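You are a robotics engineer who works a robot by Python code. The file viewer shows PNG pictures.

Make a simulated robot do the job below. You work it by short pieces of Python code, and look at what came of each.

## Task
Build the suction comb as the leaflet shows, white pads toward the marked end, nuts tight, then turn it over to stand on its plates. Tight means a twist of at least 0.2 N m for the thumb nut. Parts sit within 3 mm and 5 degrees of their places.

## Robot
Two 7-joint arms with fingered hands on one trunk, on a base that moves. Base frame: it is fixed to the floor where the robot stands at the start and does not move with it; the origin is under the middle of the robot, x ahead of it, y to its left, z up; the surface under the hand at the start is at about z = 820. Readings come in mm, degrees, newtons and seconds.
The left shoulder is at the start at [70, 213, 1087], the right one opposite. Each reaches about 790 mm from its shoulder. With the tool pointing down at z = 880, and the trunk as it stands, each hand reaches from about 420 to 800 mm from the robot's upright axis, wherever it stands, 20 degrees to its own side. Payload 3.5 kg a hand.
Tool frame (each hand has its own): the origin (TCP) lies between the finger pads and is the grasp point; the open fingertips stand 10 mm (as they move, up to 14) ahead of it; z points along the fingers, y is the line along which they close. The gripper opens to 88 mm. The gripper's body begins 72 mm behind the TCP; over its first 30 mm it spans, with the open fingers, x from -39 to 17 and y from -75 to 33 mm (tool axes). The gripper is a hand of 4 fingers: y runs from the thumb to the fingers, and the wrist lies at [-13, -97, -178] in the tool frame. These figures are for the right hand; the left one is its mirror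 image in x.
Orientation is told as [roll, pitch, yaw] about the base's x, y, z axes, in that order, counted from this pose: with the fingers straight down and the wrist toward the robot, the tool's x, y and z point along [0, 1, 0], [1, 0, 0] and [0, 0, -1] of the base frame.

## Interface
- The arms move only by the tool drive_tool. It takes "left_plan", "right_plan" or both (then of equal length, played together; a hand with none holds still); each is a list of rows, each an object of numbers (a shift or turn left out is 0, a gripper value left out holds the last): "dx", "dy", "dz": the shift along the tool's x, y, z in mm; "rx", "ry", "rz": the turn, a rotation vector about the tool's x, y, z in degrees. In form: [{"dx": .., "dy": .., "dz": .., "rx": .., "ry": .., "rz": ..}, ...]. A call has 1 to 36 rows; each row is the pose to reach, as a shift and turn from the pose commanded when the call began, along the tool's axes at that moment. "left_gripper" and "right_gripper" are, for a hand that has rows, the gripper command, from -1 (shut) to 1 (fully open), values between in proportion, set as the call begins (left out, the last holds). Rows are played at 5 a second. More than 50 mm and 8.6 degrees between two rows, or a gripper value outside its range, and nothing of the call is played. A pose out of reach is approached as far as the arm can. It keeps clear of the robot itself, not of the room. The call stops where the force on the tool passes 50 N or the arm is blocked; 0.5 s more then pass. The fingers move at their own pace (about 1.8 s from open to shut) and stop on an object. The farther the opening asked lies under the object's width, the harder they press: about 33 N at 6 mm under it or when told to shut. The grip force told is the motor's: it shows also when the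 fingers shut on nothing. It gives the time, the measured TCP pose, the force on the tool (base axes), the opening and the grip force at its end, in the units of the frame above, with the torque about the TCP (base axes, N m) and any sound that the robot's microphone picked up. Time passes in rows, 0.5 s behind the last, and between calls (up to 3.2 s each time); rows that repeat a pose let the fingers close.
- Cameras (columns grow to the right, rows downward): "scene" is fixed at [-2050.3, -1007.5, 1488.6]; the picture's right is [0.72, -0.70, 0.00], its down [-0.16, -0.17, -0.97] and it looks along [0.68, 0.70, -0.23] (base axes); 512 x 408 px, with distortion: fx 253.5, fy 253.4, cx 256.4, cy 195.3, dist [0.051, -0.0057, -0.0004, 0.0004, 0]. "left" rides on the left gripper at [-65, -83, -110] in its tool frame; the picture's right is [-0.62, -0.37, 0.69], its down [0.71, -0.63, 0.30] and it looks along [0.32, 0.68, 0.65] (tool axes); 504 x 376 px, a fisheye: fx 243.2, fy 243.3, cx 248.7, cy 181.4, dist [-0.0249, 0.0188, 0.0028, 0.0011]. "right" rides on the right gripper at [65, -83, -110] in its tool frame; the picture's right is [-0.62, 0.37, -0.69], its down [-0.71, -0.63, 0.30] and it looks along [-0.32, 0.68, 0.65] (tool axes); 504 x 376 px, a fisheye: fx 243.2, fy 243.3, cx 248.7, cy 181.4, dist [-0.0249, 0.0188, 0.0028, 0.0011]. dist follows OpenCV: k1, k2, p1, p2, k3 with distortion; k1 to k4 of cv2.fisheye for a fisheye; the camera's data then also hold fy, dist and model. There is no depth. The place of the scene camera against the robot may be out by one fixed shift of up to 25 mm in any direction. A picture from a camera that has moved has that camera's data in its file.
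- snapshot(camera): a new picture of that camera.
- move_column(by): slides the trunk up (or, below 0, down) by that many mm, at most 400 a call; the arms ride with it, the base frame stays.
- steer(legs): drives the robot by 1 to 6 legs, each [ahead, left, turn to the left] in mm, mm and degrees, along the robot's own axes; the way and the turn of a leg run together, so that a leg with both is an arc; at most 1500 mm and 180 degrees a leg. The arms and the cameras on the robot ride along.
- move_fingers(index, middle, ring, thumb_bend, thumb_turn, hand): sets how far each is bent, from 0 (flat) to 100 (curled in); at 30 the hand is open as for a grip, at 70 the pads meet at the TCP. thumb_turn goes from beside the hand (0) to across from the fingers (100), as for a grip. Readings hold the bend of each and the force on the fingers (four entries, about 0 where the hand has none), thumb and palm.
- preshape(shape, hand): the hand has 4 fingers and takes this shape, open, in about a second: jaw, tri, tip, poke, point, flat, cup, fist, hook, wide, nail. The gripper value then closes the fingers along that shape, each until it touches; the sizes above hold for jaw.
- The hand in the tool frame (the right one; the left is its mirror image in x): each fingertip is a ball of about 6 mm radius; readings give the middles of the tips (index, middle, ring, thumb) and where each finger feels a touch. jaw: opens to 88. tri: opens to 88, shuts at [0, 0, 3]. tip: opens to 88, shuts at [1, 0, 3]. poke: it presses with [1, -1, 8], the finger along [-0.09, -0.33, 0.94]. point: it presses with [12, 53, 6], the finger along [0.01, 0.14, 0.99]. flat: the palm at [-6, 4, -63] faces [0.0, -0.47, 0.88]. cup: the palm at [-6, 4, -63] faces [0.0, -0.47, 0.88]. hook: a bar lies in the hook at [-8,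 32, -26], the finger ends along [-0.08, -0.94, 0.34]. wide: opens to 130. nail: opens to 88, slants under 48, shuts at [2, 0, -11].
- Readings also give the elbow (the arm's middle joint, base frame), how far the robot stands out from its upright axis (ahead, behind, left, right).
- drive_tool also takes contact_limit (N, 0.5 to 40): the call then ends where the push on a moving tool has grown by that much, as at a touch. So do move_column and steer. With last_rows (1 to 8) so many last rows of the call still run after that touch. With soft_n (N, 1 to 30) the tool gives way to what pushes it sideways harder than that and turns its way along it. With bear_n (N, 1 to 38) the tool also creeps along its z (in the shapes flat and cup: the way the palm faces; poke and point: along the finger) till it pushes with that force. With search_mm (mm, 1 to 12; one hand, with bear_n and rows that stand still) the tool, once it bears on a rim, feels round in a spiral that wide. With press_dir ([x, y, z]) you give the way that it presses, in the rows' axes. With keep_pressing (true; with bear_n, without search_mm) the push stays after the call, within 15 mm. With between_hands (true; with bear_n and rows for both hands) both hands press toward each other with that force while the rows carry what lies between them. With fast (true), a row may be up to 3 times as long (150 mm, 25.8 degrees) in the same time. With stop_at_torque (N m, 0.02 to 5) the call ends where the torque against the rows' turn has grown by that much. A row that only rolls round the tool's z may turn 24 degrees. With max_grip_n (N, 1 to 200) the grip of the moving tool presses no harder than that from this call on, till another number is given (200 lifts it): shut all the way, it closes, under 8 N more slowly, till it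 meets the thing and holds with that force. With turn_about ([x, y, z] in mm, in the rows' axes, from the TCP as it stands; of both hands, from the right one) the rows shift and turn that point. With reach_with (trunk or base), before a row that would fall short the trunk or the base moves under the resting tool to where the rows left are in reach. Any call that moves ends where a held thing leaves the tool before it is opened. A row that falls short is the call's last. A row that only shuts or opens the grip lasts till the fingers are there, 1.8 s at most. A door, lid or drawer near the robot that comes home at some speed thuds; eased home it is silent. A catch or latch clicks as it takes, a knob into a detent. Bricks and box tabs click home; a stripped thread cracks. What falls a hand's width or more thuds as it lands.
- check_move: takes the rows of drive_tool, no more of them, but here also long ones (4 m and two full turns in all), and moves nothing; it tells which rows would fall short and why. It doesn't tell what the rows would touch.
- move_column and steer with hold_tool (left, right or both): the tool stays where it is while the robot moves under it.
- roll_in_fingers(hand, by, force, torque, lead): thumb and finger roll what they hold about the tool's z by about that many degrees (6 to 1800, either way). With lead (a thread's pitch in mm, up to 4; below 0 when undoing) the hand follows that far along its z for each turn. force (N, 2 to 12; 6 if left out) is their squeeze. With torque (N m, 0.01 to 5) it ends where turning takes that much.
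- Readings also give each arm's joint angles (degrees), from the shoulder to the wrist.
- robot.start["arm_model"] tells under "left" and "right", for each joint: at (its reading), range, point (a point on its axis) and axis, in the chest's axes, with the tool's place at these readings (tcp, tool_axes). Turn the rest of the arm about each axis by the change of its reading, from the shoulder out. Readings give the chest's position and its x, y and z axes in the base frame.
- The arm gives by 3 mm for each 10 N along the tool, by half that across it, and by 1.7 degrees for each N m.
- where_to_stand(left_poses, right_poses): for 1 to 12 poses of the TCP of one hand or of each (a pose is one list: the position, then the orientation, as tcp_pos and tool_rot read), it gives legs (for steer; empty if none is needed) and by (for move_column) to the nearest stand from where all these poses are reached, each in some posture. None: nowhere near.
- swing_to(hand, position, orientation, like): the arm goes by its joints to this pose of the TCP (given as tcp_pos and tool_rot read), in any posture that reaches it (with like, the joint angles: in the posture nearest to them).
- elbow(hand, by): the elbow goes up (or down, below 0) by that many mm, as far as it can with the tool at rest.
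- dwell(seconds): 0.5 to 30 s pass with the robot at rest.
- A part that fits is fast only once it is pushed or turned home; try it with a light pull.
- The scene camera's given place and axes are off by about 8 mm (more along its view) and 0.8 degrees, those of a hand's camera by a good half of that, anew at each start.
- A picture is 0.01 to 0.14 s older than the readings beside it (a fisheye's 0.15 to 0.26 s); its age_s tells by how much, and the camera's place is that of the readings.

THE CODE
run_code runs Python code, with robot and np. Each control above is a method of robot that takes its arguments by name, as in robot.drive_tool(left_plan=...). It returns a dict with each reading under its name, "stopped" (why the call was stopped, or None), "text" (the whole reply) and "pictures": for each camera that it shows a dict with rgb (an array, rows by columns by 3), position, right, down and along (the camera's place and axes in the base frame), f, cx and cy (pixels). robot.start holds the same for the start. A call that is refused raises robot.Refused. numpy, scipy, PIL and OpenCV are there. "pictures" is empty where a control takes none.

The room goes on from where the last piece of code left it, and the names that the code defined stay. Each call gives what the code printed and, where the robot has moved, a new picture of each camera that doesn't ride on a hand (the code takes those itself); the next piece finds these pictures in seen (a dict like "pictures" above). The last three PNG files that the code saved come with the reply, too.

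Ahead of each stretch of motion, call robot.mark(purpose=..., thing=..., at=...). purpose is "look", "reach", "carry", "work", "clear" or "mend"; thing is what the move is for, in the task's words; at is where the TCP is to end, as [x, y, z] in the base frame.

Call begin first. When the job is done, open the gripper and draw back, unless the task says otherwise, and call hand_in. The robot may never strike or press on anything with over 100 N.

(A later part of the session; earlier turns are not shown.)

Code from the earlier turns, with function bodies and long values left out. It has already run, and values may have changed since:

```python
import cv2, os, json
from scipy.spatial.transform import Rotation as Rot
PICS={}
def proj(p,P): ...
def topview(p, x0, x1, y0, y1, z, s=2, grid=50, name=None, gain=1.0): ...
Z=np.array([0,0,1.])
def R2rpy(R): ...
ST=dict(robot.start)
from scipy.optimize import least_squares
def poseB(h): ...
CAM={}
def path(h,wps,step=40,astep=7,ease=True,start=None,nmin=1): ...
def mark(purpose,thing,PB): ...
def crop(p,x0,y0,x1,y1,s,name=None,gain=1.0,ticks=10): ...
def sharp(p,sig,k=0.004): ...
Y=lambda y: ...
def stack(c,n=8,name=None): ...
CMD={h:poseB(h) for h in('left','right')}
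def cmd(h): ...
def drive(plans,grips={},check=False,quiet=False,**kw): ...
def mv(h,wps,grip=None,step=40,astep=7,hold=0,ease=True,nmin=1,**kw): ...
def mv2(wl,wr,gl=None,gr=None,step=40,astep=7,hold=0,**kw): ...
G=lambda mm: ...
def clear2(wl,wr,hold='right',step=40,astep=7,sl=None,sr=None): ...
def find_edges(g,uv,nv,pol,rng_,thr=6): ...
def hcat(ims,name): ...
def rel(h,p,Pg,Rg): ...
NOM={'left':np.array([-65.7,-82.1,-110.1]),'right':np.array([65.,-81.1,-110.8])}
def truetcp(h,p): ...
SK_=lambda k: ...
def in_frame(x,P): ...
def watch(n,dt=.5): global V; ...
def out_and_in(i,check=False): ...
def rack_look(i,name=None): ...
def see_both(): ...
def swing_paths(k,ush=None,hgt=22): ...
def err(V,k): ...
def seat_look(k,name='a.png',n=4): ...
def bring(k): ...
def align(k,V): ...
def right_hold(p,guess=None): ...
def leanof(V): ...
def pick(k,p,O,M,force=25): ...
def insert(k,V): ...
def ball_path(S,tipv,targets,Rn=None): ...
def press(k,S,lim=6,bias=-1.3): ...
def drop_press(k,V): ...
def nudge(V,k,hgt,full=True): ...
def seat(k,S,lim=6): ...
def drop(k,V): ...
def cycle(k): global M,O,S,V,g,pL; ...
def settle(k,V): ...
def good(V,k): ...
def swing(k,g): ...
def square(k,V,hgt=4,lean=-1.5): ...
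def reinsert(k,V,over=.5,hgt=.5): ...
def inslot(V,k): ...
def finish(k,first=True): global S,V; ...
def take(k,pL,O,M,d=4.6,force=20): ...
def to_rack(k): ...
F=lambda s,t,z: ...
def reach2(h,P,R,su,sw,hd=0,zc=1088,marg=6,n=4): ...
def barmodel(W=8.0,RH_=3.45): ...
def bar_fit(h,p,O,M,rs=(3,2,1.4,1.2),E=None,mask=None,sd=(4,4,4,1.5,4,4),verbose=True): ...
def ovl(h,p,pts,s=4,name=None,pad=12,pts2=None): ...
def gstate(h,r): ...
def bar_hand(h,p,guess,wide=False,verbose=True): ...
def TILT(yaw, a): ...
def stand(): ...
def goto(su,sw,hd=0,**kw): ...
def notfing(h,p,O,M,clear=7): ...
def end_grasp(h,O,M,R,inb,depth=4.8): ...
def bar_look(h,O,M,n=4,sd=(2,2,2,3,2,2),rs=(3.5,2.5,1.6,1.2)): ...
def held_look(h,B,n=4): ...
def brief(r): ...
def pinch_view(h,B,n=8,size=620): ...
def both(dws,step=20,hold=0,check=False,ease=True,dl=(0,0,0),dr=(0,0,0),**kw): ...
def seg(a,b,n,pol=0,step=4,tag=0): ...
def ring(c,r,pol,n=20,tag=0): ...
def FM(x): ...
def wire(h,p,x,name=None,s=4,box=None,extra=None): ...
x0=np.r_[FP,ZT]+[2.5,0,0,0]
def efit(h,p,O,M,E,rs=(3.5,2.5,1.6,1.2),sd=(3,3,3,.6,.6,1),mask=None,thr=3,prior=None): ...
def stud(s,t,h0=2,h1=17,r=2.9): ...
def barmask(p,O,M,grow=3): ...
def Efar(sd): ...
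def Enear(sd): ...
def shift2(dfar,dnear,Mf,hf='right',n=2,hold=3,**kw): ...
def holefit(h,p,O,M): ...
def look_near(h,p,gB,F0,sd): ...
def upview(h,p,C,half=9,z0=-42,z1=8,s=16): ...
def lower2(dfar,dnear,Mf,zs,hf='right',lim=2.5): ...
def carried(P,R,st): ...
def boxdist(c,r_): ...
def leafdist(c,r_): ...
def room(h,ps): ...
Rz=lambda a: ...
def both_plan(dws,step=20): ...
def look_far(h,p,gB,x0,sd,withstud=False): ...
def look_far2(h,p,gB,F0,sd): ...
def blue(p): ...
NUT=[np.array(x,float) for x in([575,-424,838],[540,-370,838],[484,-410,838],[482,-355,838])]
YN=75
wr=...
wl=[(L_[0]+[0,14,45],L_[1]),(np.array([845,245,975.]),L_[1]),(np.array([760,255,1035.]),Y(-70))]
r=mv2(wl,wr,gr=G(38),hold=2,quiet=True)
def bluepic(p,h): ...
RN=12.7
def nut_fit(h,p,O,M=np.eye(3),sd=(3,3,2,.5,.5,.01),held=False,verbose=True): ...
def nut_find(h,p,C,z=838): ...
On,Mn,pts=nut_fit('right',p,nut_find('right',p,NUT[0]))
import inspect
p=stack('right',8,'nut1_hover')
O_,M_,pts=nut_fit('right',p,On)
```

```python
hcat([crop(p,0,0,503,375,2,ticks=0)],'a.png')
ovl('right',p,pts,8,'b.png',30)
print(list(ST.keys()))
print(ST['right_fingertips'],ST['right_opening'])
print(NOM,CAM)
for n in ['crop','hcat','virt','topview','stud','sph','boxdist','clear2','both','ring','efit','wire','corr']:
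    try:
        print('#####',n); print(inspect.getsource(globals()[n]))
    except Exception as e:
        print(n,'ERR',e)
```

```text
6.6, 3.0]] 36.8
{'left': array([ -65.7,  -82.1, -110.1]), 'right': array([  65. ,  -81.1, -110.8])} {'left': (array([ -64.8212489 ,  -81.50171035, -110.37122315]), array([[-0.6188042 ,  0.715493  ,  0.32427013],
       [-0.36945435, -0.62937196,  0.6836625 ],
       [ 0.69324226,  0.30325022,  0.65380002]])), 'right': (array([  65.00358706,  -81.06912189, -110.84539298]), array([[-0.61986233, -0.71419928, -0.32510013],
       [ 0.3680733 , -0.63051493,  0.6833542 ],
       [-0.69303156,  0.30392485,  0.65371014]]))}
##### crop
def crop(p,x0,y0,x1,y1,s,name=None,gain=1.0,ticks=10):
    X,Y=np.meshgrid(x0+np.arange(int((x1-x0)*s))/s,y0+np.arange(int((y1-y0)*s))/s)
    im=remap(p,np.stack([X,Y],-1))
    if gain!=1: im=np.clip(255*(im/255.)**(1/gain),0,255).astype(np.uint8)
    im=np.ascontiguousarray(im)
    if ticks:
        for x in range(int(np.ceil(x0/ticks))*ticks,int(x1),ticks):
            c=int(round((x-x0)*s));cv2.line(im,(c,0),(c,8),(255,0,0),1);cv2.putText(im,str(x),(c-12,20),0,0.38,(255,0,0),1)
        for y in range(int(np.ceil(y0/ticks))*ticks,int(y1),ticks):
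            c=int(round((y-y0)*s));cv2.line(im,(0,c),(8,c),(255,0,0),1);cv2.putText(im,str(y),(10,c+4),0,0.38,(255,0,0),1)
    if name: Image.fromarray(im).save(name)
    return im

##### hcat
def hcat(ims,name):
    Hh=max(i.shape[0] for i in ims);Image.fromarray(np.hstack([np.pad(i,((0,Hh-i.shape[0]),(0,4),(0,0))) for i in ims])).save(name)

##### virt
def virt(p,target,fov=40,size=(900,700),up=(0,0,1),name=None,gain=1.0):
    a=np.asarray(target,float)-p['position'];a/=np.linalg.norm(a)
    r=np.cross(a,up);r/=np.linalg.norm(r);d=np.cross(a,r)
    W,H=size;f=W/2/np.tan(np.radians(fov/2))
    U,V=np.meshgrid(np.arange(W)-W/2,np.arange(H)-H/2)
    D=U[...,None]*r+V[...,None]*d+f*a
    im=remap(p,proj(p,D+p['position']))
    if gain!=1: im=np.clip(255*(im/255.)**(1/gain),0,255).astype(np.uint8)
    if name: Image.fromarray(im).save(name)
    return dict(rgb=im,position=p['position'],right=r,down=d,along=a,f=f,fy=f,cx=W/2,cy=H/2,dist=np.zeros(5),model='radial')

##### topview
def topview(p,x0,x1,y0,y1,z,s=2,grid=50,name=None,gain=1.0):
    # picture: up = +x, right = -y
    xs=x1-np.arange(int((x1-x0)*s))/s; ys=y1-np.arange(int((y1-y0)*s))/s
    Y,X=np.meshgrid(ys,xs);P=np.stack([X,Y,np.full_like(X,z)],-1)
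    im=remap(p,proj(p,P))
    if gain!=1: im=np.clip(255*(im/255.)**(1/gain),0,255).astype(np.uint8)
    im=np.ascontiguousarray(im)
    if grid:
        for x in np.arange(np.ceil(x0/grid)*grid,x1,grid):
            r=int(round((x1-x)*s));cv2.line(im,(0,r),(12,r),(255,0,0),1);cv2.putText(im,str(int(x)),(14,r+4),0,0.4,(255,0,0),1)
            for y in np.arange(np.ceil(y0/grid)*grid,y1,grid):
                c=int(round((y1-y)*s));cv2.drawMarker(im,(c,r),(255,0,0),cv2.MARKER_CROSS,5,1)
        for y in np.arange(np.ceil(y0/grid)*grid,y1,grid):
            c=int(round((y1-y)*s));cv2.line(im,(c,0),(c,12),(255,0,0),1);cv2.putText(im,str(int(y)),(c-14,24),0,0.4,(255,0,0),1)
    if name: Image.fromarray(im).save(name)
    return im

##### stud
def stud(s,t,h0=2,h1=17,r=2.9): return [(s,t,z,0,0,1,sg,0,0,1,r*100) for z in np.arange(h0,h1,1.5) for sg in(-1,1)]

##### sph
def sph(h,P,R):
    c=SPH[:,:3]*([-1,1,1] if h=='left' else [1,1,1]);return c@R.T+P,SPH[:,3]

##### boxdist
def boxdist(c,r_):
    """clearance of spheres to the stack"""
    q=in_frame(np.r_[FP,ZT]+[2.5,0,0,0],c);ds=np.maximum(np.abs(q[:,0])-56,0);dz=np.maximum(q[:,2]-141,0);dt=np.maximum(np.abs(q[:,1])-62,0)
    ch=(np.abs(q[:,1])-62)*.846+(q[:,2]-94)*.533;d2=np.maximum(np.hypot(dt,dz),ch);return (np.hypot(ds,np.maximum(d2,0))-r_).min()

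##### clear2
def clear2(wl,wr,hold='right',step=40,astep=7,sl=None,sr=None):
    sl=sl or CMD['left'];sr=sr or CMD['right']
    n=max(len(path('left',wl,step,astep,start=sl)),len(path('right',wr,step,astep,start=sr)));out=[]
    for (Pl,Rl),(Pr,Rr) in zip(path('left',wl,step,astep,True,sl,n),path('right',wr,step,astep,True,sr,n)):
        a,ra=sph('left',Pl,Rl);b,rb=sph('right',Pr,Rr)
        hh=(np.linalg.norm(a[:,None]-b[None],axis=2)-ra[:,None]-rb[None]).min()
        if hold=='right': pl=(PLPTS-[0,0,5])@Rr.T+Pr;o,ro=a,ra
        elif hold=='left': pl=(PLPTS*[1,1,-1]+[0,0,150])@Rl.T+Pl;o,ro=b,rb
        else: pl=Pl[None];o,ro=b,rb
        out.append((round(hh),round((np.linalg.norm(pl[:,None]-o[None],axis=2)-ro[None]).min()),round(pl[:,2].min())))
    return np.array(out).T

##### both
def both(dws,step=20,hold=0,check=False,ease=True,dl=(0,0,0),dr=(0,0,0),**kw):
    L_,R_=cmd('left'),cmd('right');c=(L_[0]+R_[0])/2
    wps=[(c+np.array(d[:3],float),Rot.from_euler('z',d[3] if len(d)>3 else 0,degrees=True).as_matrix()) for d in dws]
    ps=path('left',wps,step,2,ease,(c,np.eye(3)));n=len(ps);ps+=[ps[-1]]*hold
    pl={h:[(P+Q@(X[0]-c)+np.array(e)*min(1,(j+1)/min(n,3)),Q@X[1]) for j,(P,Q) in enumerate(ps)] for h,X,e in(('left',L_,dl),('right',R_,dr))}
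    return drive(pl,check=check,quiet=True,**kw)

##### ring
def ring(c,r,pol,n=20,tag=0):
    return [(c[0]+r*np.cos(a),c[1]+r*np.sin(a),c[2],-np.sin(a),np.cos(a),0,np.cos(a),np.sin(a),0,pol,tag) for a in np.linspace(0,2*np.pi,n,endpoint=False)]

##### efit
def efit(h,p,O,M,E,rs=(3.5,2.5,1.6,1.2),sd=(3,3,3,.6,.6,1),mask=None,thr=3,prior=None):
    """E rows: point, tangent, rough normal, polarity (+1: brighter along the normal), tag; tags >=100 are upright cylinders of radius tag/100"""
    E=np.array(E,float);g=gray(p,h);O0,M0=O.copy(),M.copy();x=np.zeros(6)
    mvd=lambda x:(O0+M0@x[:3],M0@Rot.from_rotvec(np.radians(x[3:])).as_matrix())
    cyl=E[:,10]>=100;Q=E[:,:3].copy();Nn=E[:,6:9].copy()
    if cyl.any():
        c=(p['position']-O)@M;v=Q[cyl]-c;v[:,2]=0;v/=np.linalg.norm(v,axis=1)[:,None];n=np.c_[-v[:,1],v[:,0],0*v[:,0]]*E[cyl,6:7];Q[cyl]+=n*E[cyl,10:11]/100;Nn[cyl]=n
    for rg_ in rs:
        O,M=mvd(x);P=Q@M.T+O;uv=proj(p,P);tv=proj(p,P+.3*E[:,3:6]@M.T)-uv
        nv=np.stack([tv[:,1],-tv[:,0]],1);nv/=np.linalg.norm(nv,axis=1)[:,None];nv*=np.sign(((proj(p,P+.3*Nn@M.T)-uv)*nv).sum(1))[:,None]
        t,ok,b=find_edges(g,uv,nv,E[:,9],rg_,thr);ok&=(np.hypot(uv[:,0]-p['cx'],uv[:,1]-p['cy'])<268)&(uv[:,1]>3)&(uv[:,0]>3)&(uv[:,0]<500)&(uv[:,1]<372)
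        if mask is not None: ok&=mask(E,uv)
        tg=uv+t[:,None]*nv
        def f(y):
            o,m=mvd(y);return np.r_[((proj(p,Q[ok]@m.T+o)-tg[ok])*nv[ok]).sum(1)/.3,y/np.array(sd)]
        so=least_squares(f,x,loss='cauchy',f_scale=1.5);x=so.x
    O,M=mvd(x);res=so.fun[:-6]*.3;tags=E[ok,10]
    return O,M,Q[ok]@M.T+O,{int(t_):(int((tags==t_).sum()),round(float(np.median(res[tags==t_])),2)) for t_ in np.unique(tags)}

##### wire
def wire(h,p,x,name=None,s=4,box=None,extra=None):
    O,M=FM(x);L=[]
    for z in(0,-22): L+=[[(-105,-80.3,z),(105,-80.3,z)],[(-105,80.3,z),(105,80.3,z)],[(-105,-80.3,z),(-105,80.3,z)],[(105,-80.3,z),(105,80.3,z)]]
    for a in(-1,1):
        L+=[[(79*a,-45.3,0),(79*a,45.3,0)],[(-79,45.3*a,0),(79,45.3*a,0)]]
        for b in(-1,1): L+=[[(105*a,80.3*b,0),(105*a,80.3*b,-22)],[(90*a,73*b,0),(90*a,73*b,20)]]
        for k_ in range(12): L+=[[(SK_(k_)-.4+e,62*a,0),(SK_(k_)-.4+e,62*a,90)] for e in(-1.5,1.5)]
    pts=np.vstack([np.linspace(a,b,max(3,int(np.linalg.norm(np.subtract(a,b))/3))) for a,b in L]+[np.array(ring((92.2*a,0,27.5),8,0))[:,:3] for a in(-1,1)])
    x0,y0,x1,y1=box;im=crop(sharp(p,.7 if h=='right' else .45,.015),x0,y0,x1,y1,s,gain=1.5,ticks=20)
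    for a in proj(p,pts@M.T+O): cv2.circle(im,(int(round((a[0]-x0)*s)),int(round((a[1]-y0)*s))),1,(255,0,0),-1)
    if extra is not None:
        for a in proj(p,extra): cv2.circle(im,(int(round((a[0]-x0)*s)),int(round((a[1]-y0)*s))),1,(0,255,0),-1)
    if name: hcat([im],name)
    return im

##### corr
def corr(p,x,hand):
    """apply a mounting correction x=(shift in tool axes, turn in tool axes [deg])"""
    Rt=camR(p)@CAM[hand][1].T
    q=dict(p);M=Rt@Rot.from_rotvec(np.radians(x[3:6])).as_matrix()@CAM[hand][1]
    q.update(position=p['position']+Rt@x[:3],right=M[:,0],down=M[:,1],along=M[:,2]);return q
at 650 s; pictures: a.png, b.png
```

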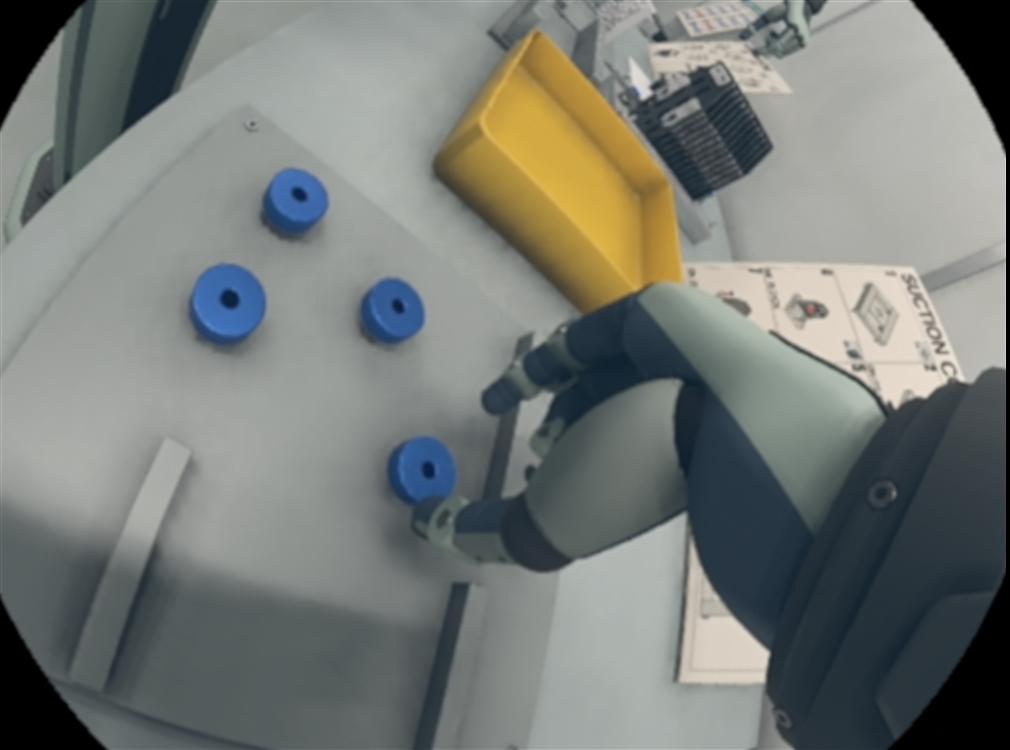

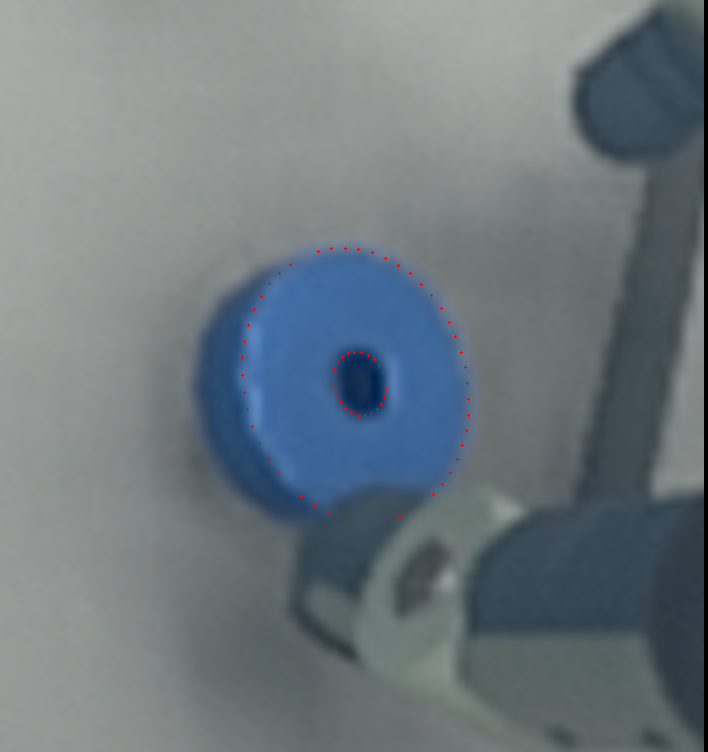

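```python
On=np.array([579.4,-423.4,838.7]);Rg=Y(YN)
Pg,Rg2=rel('right',p,On+[0,0,-1.0]+Rg@np.array([0,.4,0]),Rg)
print(Pg,R2rpy(Rg2))
mark('reach','thumb nut',Pg)
r=mv('right',[(Pg+[0,0,14],Rg2),(Pg,Rg2)],step=11,hold=2,contact_limit=5)
p=stack('right',6)
P,R=truetcp('right',p);O_,M_,pts=nut_fit('right',p,On,held=True);print('in tool',((O_-P)@R).round(1));ovl('right',p,pts,8,'b.png',30)
```

```text
[ 580.40960558 -422.62177237  839.34625895] [ 0.13241609  0.10267612 74.68926814]
t 651.6 stopped None
right B [ 581.8 -422.6  838.4] rpyB [-0.3 -0.2 74.8] F [-0.2 -0.4  0. ] T [0.01 0.01 0.01] open 36.8 grip 0.0 q [110.2, 98.2, 71.0, 107.2, 74.3, -30.9, -150.8]
   > left_mean force: [0.16, 0.41, 0.09]
nut [ 578.7 -427.3  839.5] tilt [-0.1  0.3] {0: (24, -0.16), 1: (10, 0.16), 2: (8, -0.15)}
in tool [ 1.  -2.7 -1.6]
at 652 s; pictures: scene, b.png
```

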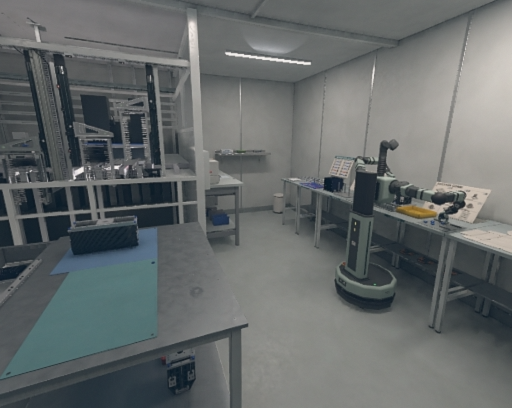

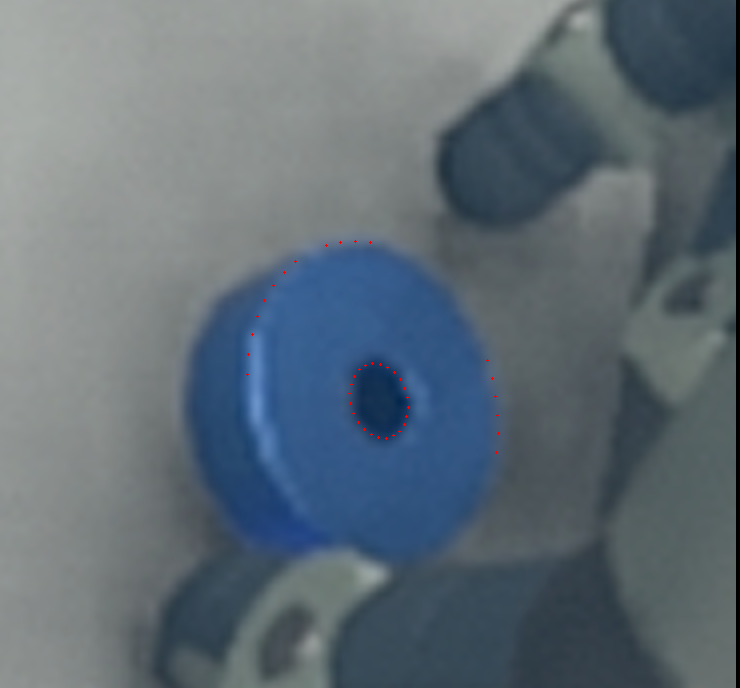

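```python
def tipring(h,p,j,rad=7.2):
    P,R=truetcp(h,p);c=P+R@np.array(ST[h+'_fingertips'][j]);v=c-p['position'];v/=np.linalg.norm(v);a=np.cross(v,Z);a/=np.linalg.norm(a);b=np.cross(v,a)
    return np.array([c+rad*(np.cos(t)*a+np.sin(t)*b) for t in np.linspace(0,6.28,30)])
print(truetcp('right',p)[0],poseB('right')[0],CMD['right'][0],ST['right_fingertips'])
ovl('right',p,pts,8,'b.png',30,pts2=np.vstack([tipring('right',p,0),tipring('right',p,3)]))
for sd in [(3,3,2,.5,.5,.01),(3,3,.1,.5,.5,.01)]:
    O_,M_,pts=nut_fit('right',p,On,sd=sd);print('in tool',((O_-P)@R).round(1))
    O_,M_,pts=nut_fit('right',PICS['nut1_hover'],On,sd=sd)
print(truetcp('right',PICS['nut1_hover'])[0])
```

```text
[ 580.36756934 -424.91659345  837.90507499] [ 581.75008536 -422.55430205  838.4       ] [ 580.74472552 -422.60490479  839.10969421] [[0.2, 25.3, 4.9], [-8.3, -3.4, -40.2], [-20.5, -5.6, -47.6], [0.0, -26.6, 3.0]]
nut [ 579.  -427.   838.9] tilt [-0.5  0.1] {0: (24, -0.19), 1: (28, 0.06), 2: (15, -0.1)}
in tool [ 0.8 -2.4 -1. ]
nut [ 579.3 -423.5  839.1] tilt [-0.7  0.1] {0: (24, -0.07), 1: (25, 0.02), 2: (19, -0.09)}
nut [ 579.2 -426.9  838.7] tilt [-0.6  0.1] {0: (24, -0.2), 1: (28, 0.04), 2: (15, -0.11)}
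in tool [ 0.6 -2.2 -0.8]
nut [ 579.6 -423.3  838.7] tilt [-0.9  0. ] {0: (24, -0.08), 1: (25, 0.02), 2: (19, -0.09)}
[ 574.75219711 -424.81588816  867.55901677]
at 652 s; pictures: b.png
```

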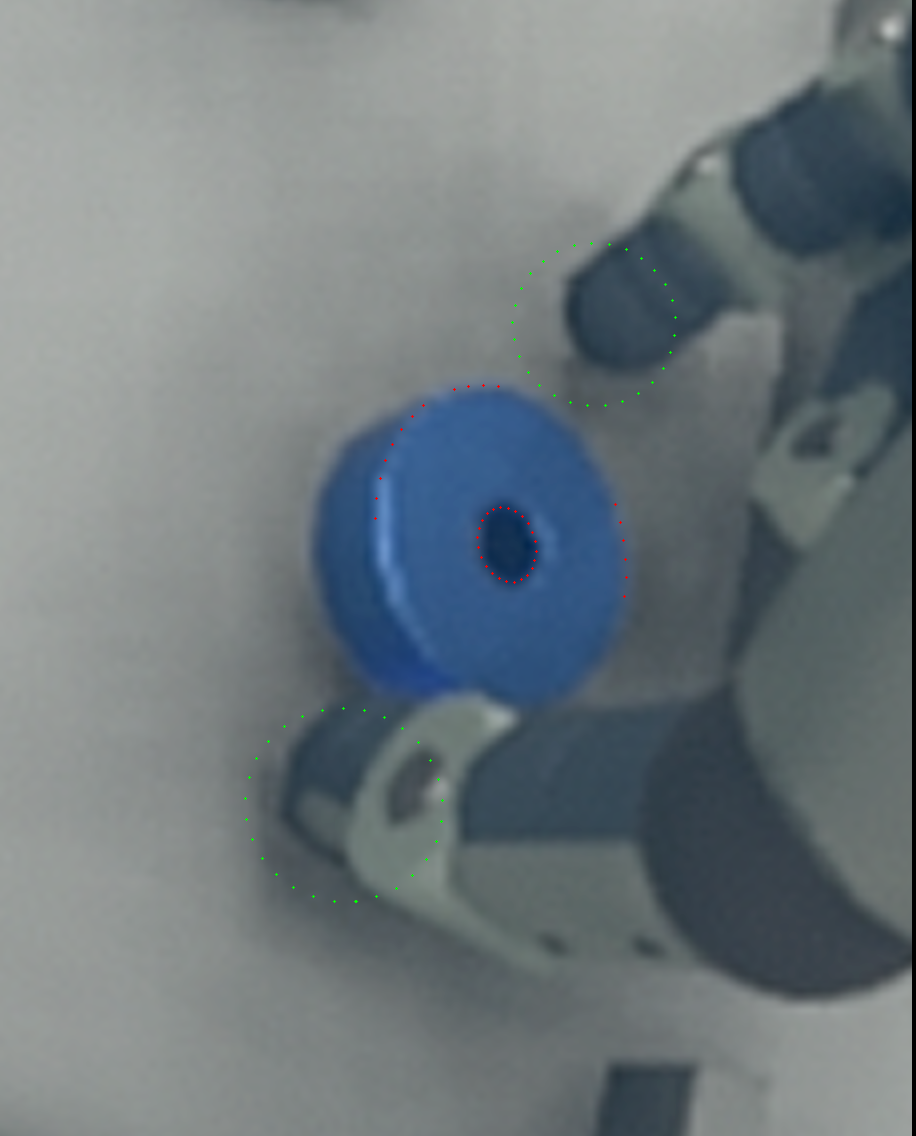

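```python
Pc,Rc=cmd('right')
r=mv('right',[(Pc+Rc@np.array([.6,-1.7,.4]),Rc)],grip=G(14),hold=5,max_grip_n=6)
gstate('right',r)
p=stack('right',6)
P,R=truetcp('right',p);O_,M_,pts=nut_fit('right',p,P+R@np.array([0,-.5,-1.3]),held=True,sd=(3,3,1,3,3,.01));print('in tool',((O_-P)@R).round(1),(R.T@M_[:,2]).round(3));ovl('right',p,pts,8,'b.png',30)
```

```text
t 653.3 stopped None
right B [ 578.7 -423.9  839. ] rpyB [-0.4 -0.2 74.8] F [ 0.4 -0.4 -0.4] T [ 0.02 -0.    0.01] open 21.3 grip 5.4 q [110.2, 98.4, 71.1, 107.3, 74.6, -30.9, -151.0]
   > right_touch: [[1.0, 12.9, 2.7], -, -, [-0.5, -11.8, 1.7]]
None 5.4 [4.9, 0.0, 0.0, 0.1, 5.0, 0.0] touch [[1.0, 12.9, 2.7], None, None, [-0.5, -11.8, 1.7]] tips [[1.6, 16.0, 2.6], [-7.1, -3.4, -47.3], [-20.9, -6.5, -52.1], [0.3, -16.1, 1.9]] [0.15, -0.04, -0.23] [ 0.02 -0.    0.01] 653.3
nut [ 580.  -424.6  839.1] tilt [-0.1  1.6] {0: (24, -0.15), 1: (11, 0.15), 2: (9, -0.14)}
in tool [-0.5  1.1 -1.8] [ 0.008  0.03  -1.   ]
at 653 s; pictures: scene, b.png
```

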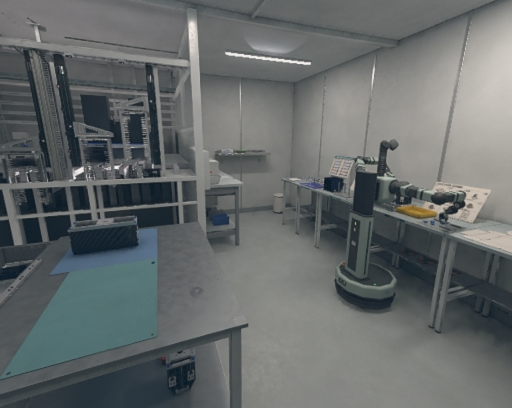

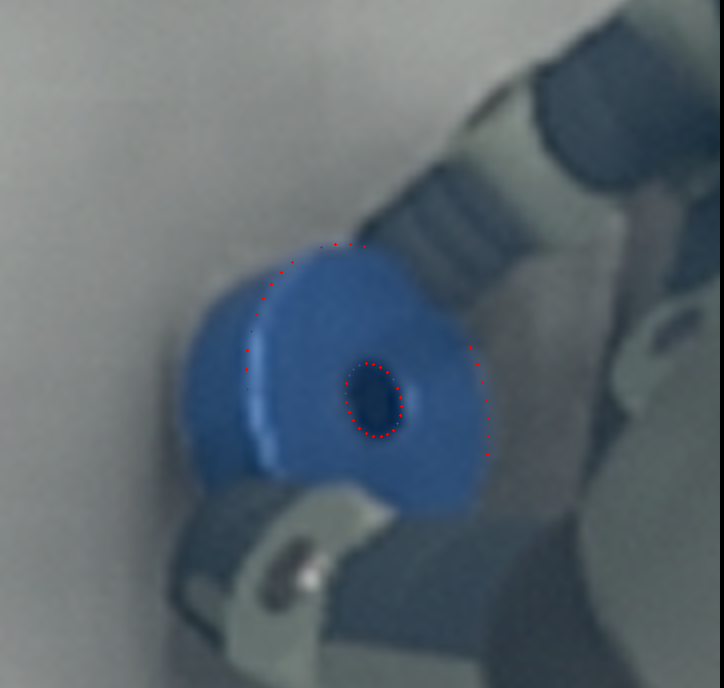

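```python
NH={'right':((O_-P)@R)}
S1=F(90,-73,859.8)+[2.5,0,0];print(S1)
Pc,Rc=cmd('right')
for yw in(70,75,85):
    Rg=Y(yw)
    wps=[(Pc+[0,0,25],Rc),(Pc+[15,35,70],Rc),(np.array([700,-140,925.]),Y((75+yw)/2)),(np.array([820,-25,915.]),Rg),(S1+[-3,-8,36],Rg),(S1+[0,0,27],Rg)]
    ps=path('right',wps,40,7,start=CMD['right']);print(yw,room('right',ps),room('right',[(S1+[0,0,2],Rg)]).T)
    drive({'right':ps},check=True)
    print(reach2('right',S1+[0,0,2],Rg,264.7,-25.1,0.2,1094))
print(clear2([CMD['left']],wps,None))
```

```text
[865.58007647  37.28094062 859.8       ]
70 [[431 408 378 340 301 263 226 188 151 119  94  68  45  22  12  22  18]
 [202 210 209 197 185 173 162 150 138 120  94  69  52  49  38  41  38]] [[ 8 27]]
every row is in reach
(array([109.01581851, -17.        ,  -4.5875967 ,  48.9134209 , -43.77881485, -25.55174703, -21.44933766]), np.float64(0.0007417603623709486))
75 [[431 408 378 340 301 263 225 188 151 119  92  67  44  20   9  21  19]
 [202 210 209 198 186 174 162 150 138 121  95  70  54  47  37  36  34]] [[ 9 23]]
every row is in reach
(array([104.032117  , -16.48647198,  -9.23583176,  38.87386687, -51.92381996, -28.33600512, -17.86758673]), np.float64(0.0031097804598202833))
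85 [[431 408 378 339 301 263 225 187 149 117  91  65  42  17   4  16  19]
 [202 210 210 198 186 175 163 151 140 123  98  73  58  45  35  28  26]] [[11 16]]
every row is in reach
(array([ 95.8873273 , -11.20949341,   7.51894643,  25.33869745, -47.02762971, -48.48033894, -31.652899  ]), np.float64(0.003325550971989684))
[[ 621  591  558  519  481  443  405  368  330  297  269  243  220  201  186  179  179]
 [ 657  630  597  559  520  482  444  406  369  335  307  282  260  241  226  219  218]
 [1035 1035 1035 1035 1035 1035 1035 1035 1035 1035 1035 1035 1035 1035 1035 1035 1035]]
at 653 s; pictures: scene
```

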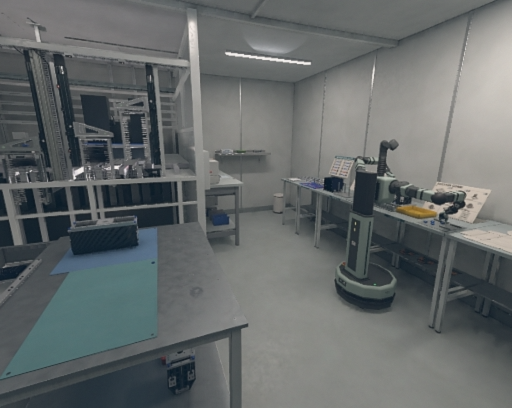

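```python
Rg=Y(70)
wps=[(Pc+[0,0,25],Rc),(Pc+[15,35,70],Rc),(np.array([700,-145,925.]),Y(72)),(np.array([825,-32,915.]),Rg),(S1+[-2,-20,38],Rg),(S1+[0,-2,28],Rg)]
ps=path('right',wps,35,7,start=CMD['right']);ps=[(Pc+[0,0,6],Rc)]+ps;print(room('right',ps))
mark('carry','thumb nut',S1+[0,0,13])
r=drive({'right':ps+[ps[-1]]*3});gstate('right',r)
p=stack('right',8,'nut1_over')
P,R=truetcp('right',p);O_,M_,pts=nut_fit('right',p,P+R@NH['right'],held=True,sd=(3,3,.5,3,3,.01));print('in tool',((O_-P)@R).round(1),(R.T@M_[:,2]).round(3))
hcat([crop(sharp(p,.7),120,90,380,330,4,gain=1.3,ticks=20)],'a.png')
im,r_=upview('right',p,O_,half=16,z0=-50,s=14);hcat([im],'b.png');print(r_)
```

```text
[[431 431 413 389 355 322 288 254 221 188 156 127 105  83  62  42  24  20  25  19]
 [194 201 209 213 202 191 180 170 159 148 137 122  99  76  54  42  38  30  37  37]]
t 658.7 stopped None
right B [866.1  34.3 884.6] rpyB [-0.   0.1 69.9] F [ 0.7 -0.   0. ] T [-0.02 -0.01  0.01] open 22.1 grip 5.6 q [99.6, 2.9, 72.1, 51.6, 43.0, -27.3, -95.6]
   > right_touch: [[1.0, 11.9, 2.9], -, -, [0.0, -11.7, 1.6]]
None 5.6 [4.8, 0.0, 0.0, 0.1, 4.7, 0.1] touch [[1.0, 11.9, 2.9], None, None, [0.0, -11.7, 1.6]] tips [[1.6, 16.0, 2.6], [-8.1, -2.2, -48.8], [-21.0, -4.6, -55.0], [0.2, -17.2, 2.8]] [-0.08, 0.22, -0.14] [-0.02 -0.01  0.01] 658.7
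nut [866.6  32.9 886.6] tilt [1.7 1.3] {0: (24, -0.0), 1: (10, 0.14), 2: (4, -1.09)}
in tool [-0.9  1.2 -1.9] [-0.018  0.032 -0.999]
[ 0.52904183 -0.84859575  0.        ]
at 659 s; pictures: scene, a.png, b.png
```

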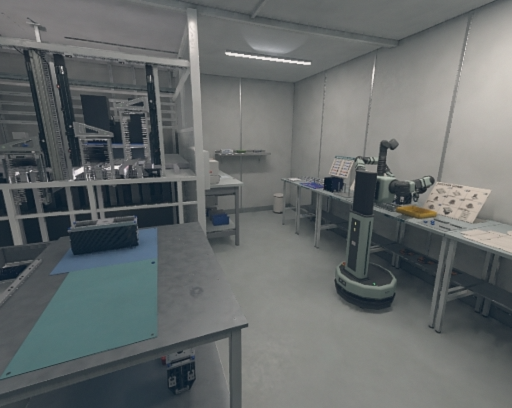

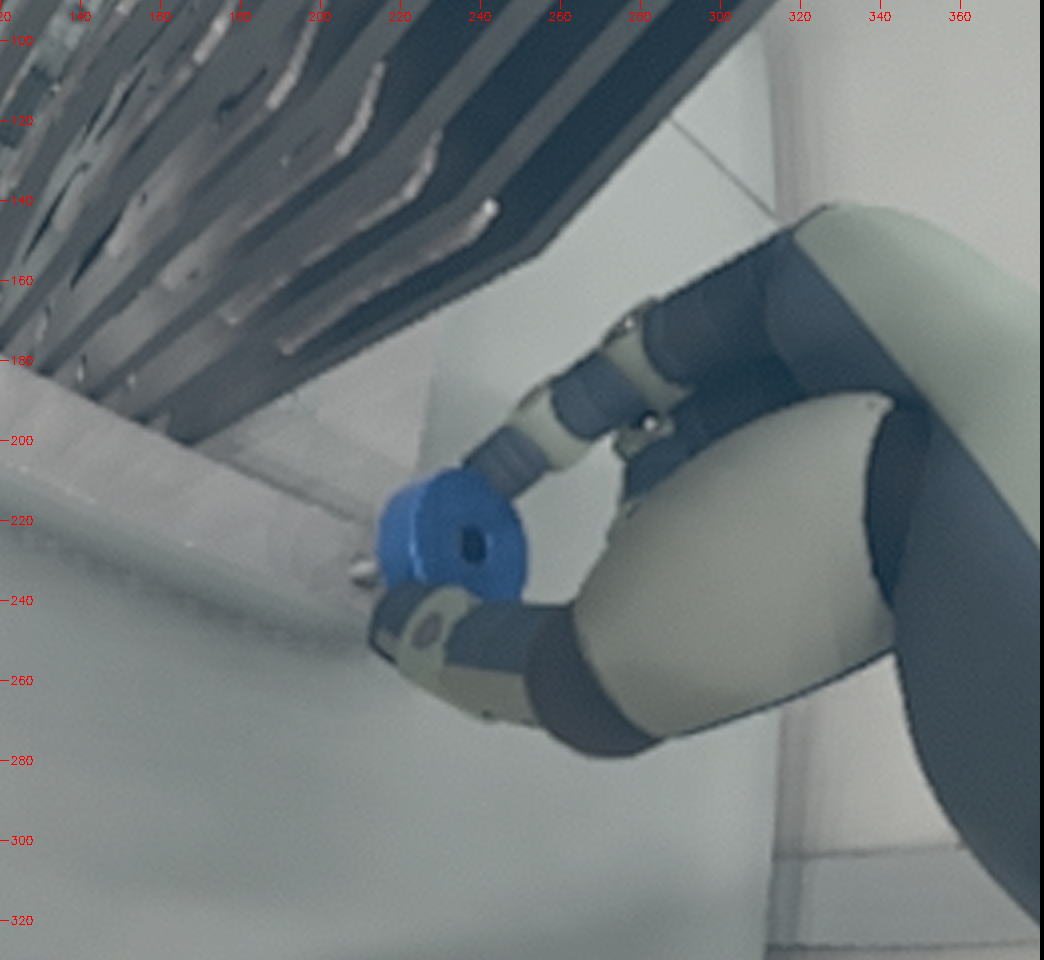

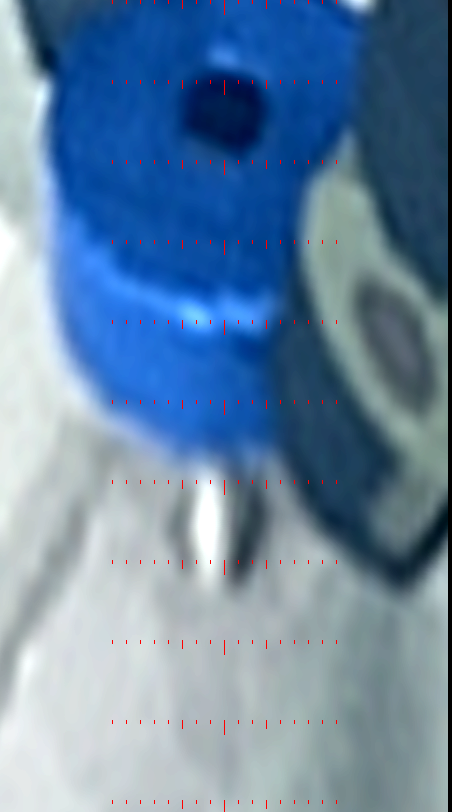

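```python
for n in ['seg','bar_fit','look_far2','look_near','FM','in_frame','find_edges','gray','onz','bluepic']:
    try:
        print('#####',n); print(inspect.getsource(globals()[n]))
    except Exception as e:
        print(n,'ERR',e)
print(x0)
wire('right',p,x0,'a.png',4,(40,90,300,290))
```

```text
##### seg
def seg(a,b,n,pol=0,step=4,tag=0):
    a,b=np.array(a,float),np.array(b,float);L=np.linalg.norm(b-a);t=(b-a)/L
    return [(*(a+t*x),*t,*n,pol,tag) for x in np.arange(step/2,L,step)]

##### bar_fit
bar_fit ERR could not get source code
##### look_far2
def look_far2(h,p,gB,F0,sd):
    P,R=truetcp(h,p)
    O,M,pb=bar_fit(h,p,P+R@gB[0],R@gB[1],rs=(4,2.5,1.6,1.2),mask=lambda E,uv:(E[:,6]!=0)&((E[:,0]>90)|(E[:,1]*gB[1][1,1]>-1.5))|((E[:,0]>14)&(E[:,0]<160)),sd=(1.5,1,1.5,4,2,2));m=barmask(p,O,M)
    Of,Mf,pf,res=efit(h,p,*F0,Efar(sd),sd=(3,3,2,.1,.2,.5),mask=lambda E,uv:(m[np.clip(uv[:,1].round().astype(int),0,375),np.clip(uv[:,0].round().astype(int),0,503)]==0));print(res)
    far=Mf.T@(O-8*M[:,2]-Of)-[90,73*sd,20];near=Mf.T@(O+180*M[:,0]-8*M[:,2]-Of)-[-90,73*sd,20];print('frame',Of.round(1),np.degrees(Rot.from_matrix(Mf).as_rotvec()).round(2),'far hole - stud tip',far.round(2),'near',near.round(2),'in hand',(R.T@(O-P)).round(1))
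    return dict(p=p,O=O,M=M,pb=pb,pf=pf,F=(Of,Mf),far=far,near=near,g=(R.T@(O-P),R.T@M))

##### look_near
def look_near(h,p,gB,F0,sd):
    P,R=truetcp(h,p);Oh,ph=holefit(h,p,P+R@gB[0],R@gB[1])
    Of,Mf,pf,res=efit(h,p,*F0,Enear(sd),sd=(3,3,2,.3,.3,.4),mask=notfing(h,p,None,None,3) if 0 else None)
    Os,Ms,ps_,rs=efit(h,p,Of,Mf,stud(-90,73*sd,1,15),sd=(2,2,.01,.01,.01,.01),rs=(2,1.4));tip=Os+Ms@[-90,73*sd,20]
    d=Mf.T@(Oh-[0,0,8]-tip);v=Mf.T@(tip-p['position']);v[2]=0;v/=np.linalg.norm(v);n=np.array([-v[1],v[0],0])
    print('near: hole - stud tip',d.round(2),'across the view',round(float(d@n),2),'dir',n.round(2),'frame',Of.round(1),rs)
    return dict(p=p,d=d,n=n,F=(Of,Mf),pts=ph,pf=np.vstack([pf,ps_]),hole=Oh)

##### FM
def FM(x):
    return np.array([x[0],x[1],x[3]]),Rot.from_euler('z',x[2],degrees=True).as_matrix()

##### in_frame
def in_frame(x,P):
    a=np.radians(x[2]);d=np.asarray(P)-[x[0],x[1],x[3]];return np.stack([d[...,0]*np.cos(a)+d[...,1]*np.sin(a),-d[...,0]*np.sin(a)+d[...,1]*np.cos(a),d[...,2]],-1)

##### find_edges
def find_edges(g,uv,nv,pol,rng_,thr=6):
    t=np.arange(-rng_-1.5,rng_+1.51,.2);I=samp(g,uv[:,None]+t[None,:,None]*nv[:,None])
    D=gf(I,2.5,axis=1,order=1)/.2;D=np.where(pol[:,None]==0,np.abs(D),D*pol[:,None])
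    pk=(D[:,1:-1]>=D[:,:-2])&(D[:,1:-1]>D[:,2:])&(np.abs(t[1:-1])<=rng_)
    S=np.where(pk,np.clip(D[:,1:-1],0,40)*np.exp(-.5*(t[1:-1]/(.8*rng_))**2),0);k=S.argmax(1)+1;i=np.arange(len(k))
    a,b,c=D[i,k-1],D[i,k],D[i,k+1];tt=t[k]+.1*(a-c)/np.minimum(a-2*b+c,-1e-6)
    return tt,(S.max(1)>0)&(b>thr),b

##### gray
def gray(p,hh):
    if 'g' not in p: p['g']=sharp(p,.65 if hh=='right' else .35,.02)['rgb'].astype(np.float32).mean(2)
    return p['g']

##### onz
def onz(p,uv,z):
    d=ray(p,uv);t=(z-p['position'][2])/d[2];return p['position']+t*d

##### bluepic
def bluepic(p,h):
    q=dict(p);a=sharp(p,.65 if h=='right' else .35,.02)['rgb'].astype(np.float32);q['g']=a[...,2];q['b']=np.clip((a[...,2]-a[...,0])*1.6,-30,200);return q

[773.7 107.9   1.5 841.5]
at 659 s; pictures: a.png
```

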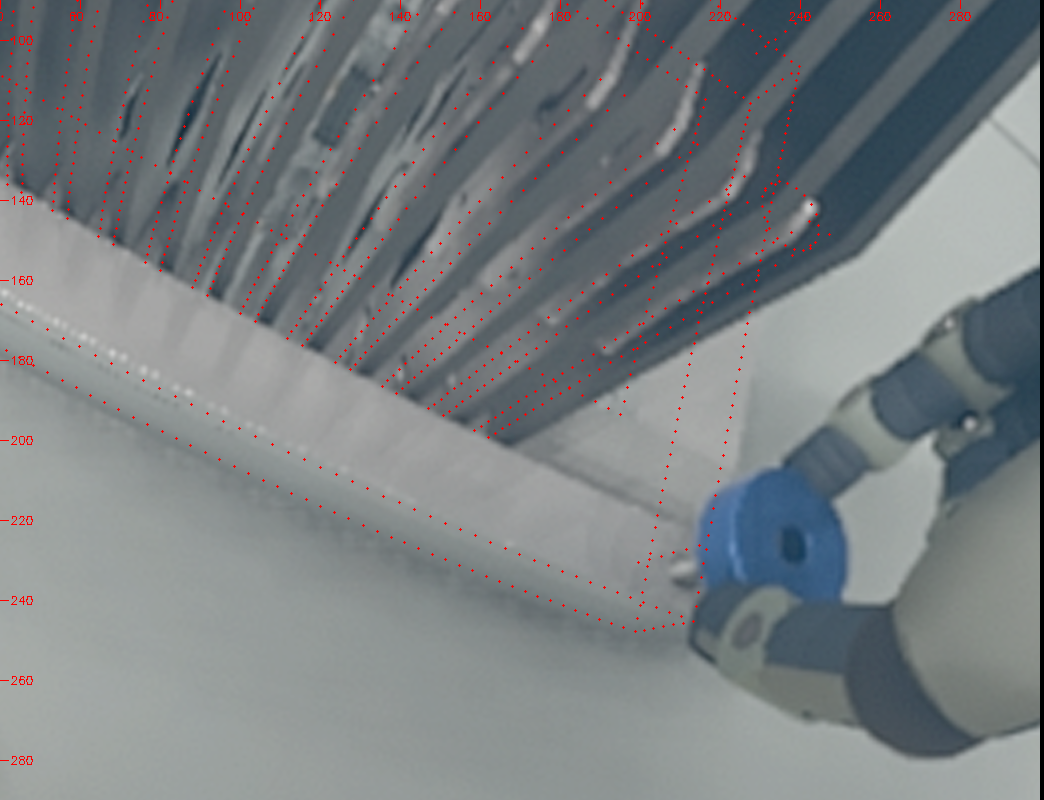

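```python
print([round(SK_(k),2) for k in range(12)])
hcat([crop(sharp(p,.7),0,0,330,300,3.3,gain=1.4,ticks=20)],'a.png')
Pm=sharp(p,.7)
im=topview(Pm,790,890,10,90,851.5,9,10);im=np.clip((im.astype(float)-70)*2.2,0,255).astype(np.uint8);hcat([im],'b.png')
```

```text
[52.41, 42.88, 33.35, 23.82, 14.29, 4.76, -4.76, -14.29, -23.82, -33.35, -42.88, -52.41]
at 659 s; pictures: a.png, b.png
```

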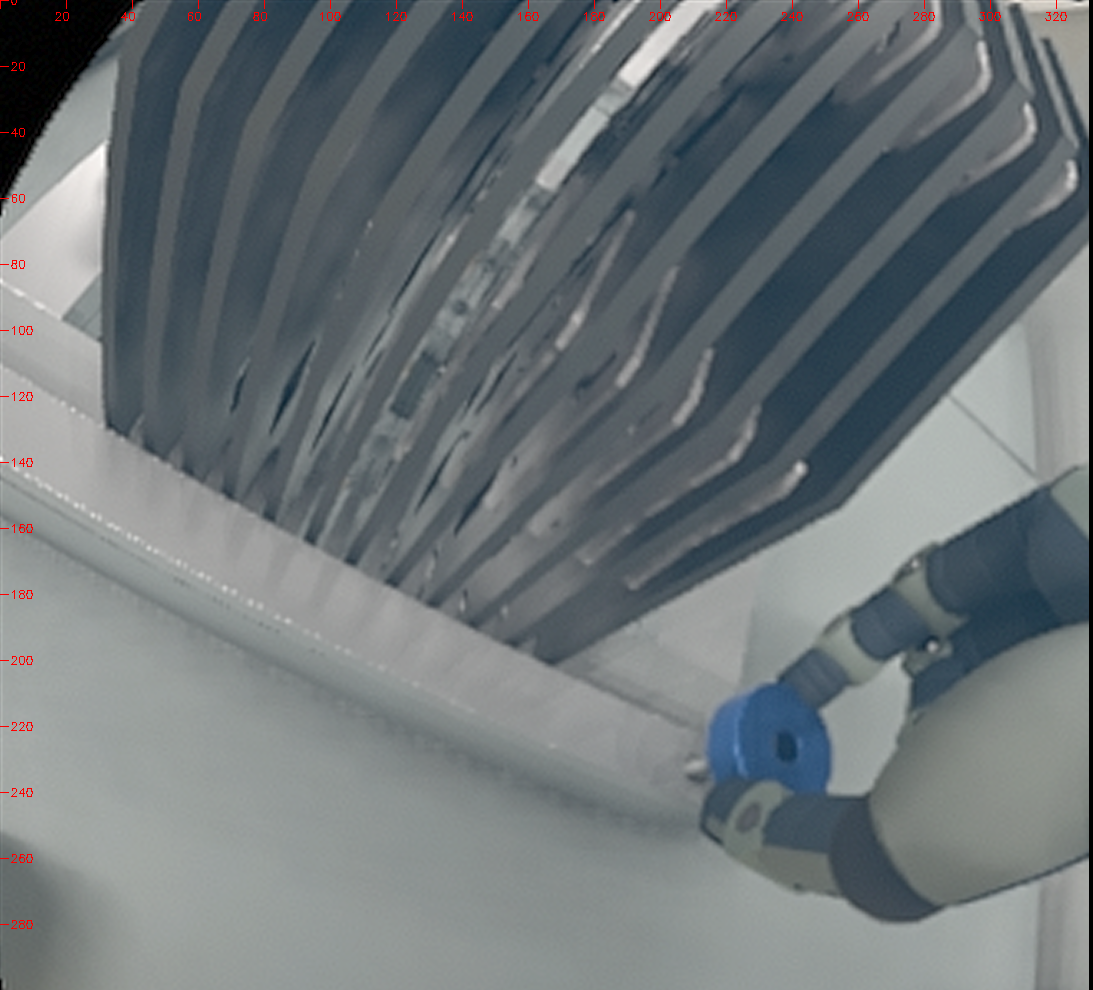

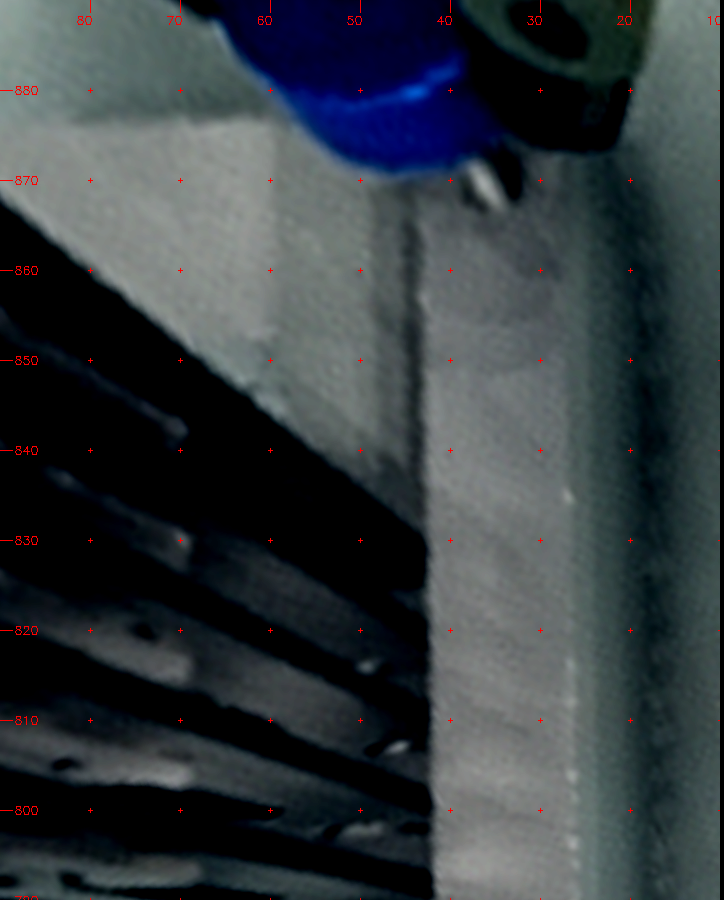

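```python
def Eplates(sd,ks=range(12),h0=16,h1=88):
    E=[]
    for k_ in ks:
        for e in(-1,1): E+=seg((SK_(k_)-.2+1.5*e,62*sd,h0),(SK_(k_)-.2+1.5*e,62*sd,h1),(e,0,0),-1,8,10+(e>0))
    return E
sd=-1
E=Eplates(sd)+seg((-75,65*sd,8),(55,65*sd,8),(0,sd,0),1,4,1)+seg((-70,81*sd,8),(30,81*sd,8),(0,sd,0),-1,4,2)
for st in([3,-2.5,0,2],[1,-1,0,3],[4,-3,0,1]):
    Of,Mf,pf,res=efit('right',p,*FM(x0+st),E,sd=(3,3,3,.5,.5,.8),rs=(2.5,2,1.6,1.2),thr=2);print(Of.round(1),np.degrees(Rot.from_matrix(Mf).as_rotvec()).round(2),res,'stud base',(Of+Mf@[90,-73,8]).round(1))
ovl('right',p,pf,3.5,'a.png',10,pts2=np.array(ring((90,-73,8),2.9,0,12))[:,:3]@Mf.T+Of)
print(O_)
```

```text
[776.2 105.6 846.1] [0.22 0.16 1.24] {1: (31, 0.01), 2: (23, 0.01), 10: (56, -0.12), 11: (33, -0.18)} stud base [867.8  34.6 853.6]
[774.5 107.9 842.8] [1.77 1.1  1.65] {1: (31, 0.1), 2: (23, -0.47), 10: (52, -0.09), 11: (39, -0.08)} stud base [866.7  37.3 846.8]
[778.1 103.6 845.9] [ 0.16 -0.13  0.73] {1: (7, -0.68), 2: (23, 0.08), 10: (39, -0.1), 11: (46, -0.21)} stud base [869.   31.8 853.9]
[866.56814909  32.85645467 886.61125982]
at 659 s; pictures: a.png
```

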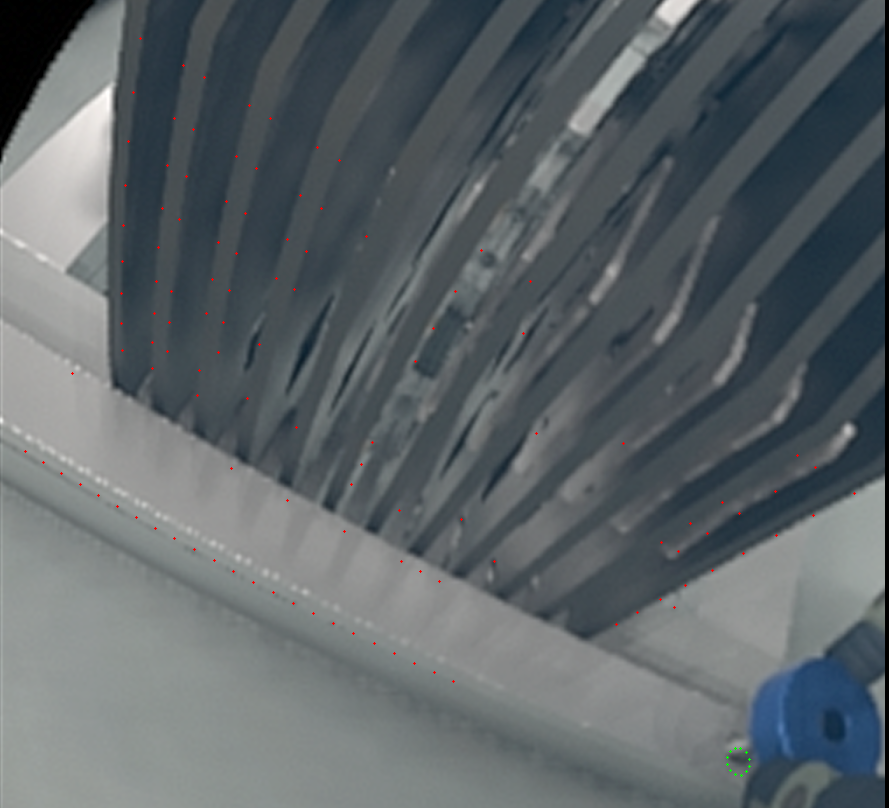

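```python
E=Eplates(sd,h1=70)+seg((-75,65*sd,8),(55,65*sd,8),(0,sd,0),1,4,1)+seg((-70,81*sd,8),(30,81*sd,8),(0,sd,0),-1,4,2)+seg((105,-20,0),(105,-45,0),(1,0,0),-1,3,3)
Of,Mf=FM(x0+[2.5,-2.3,-.25,4])
for it in range(2):
    Of,Mf,pf,res=efit('right',p,Of,Mf,E,sd=(3,3,3,.4,.4,.8),rs=(2,1.6,1.2),thr=1.5);print(Of.round(1),np.degrees(Rot.from_matrix(Mf).as_rotvec()).round(2),res,'stud base',(Of+Mf@[90,-73,8]).round(1))
ovl('right',p,pf,3.5,'a.png',10,pts2=np.array(ring((90,-73,8),2.9,0,12))[:,:3]@Mf.T+Of)
ovl('right',p,np.array(ring((90,-73,8),2.9,0,12))[:,:3]@Mf.T+Of,16,'b.png',18)
```

```text
[775.8 106.2 845.5] [0.83 0.54 1.36] {1: (31, 0.02), 2: (23, -0.02), 3: (8, 0.06), 10: (38, -0.14), 11: (26, -0.13)} stud base [867.6  35.3 851.6]
[775.8 106.2 845.5] [0.87 0.55 1.36] {1: (31, 0.02), 2: (23, -0.02), 3: (8, 0.04), 10: (38, -0.14), 11: (25, -0.14)} stud base [867.6  35.3 851.5]
at 659 s; pictures: a.png, b.png
```

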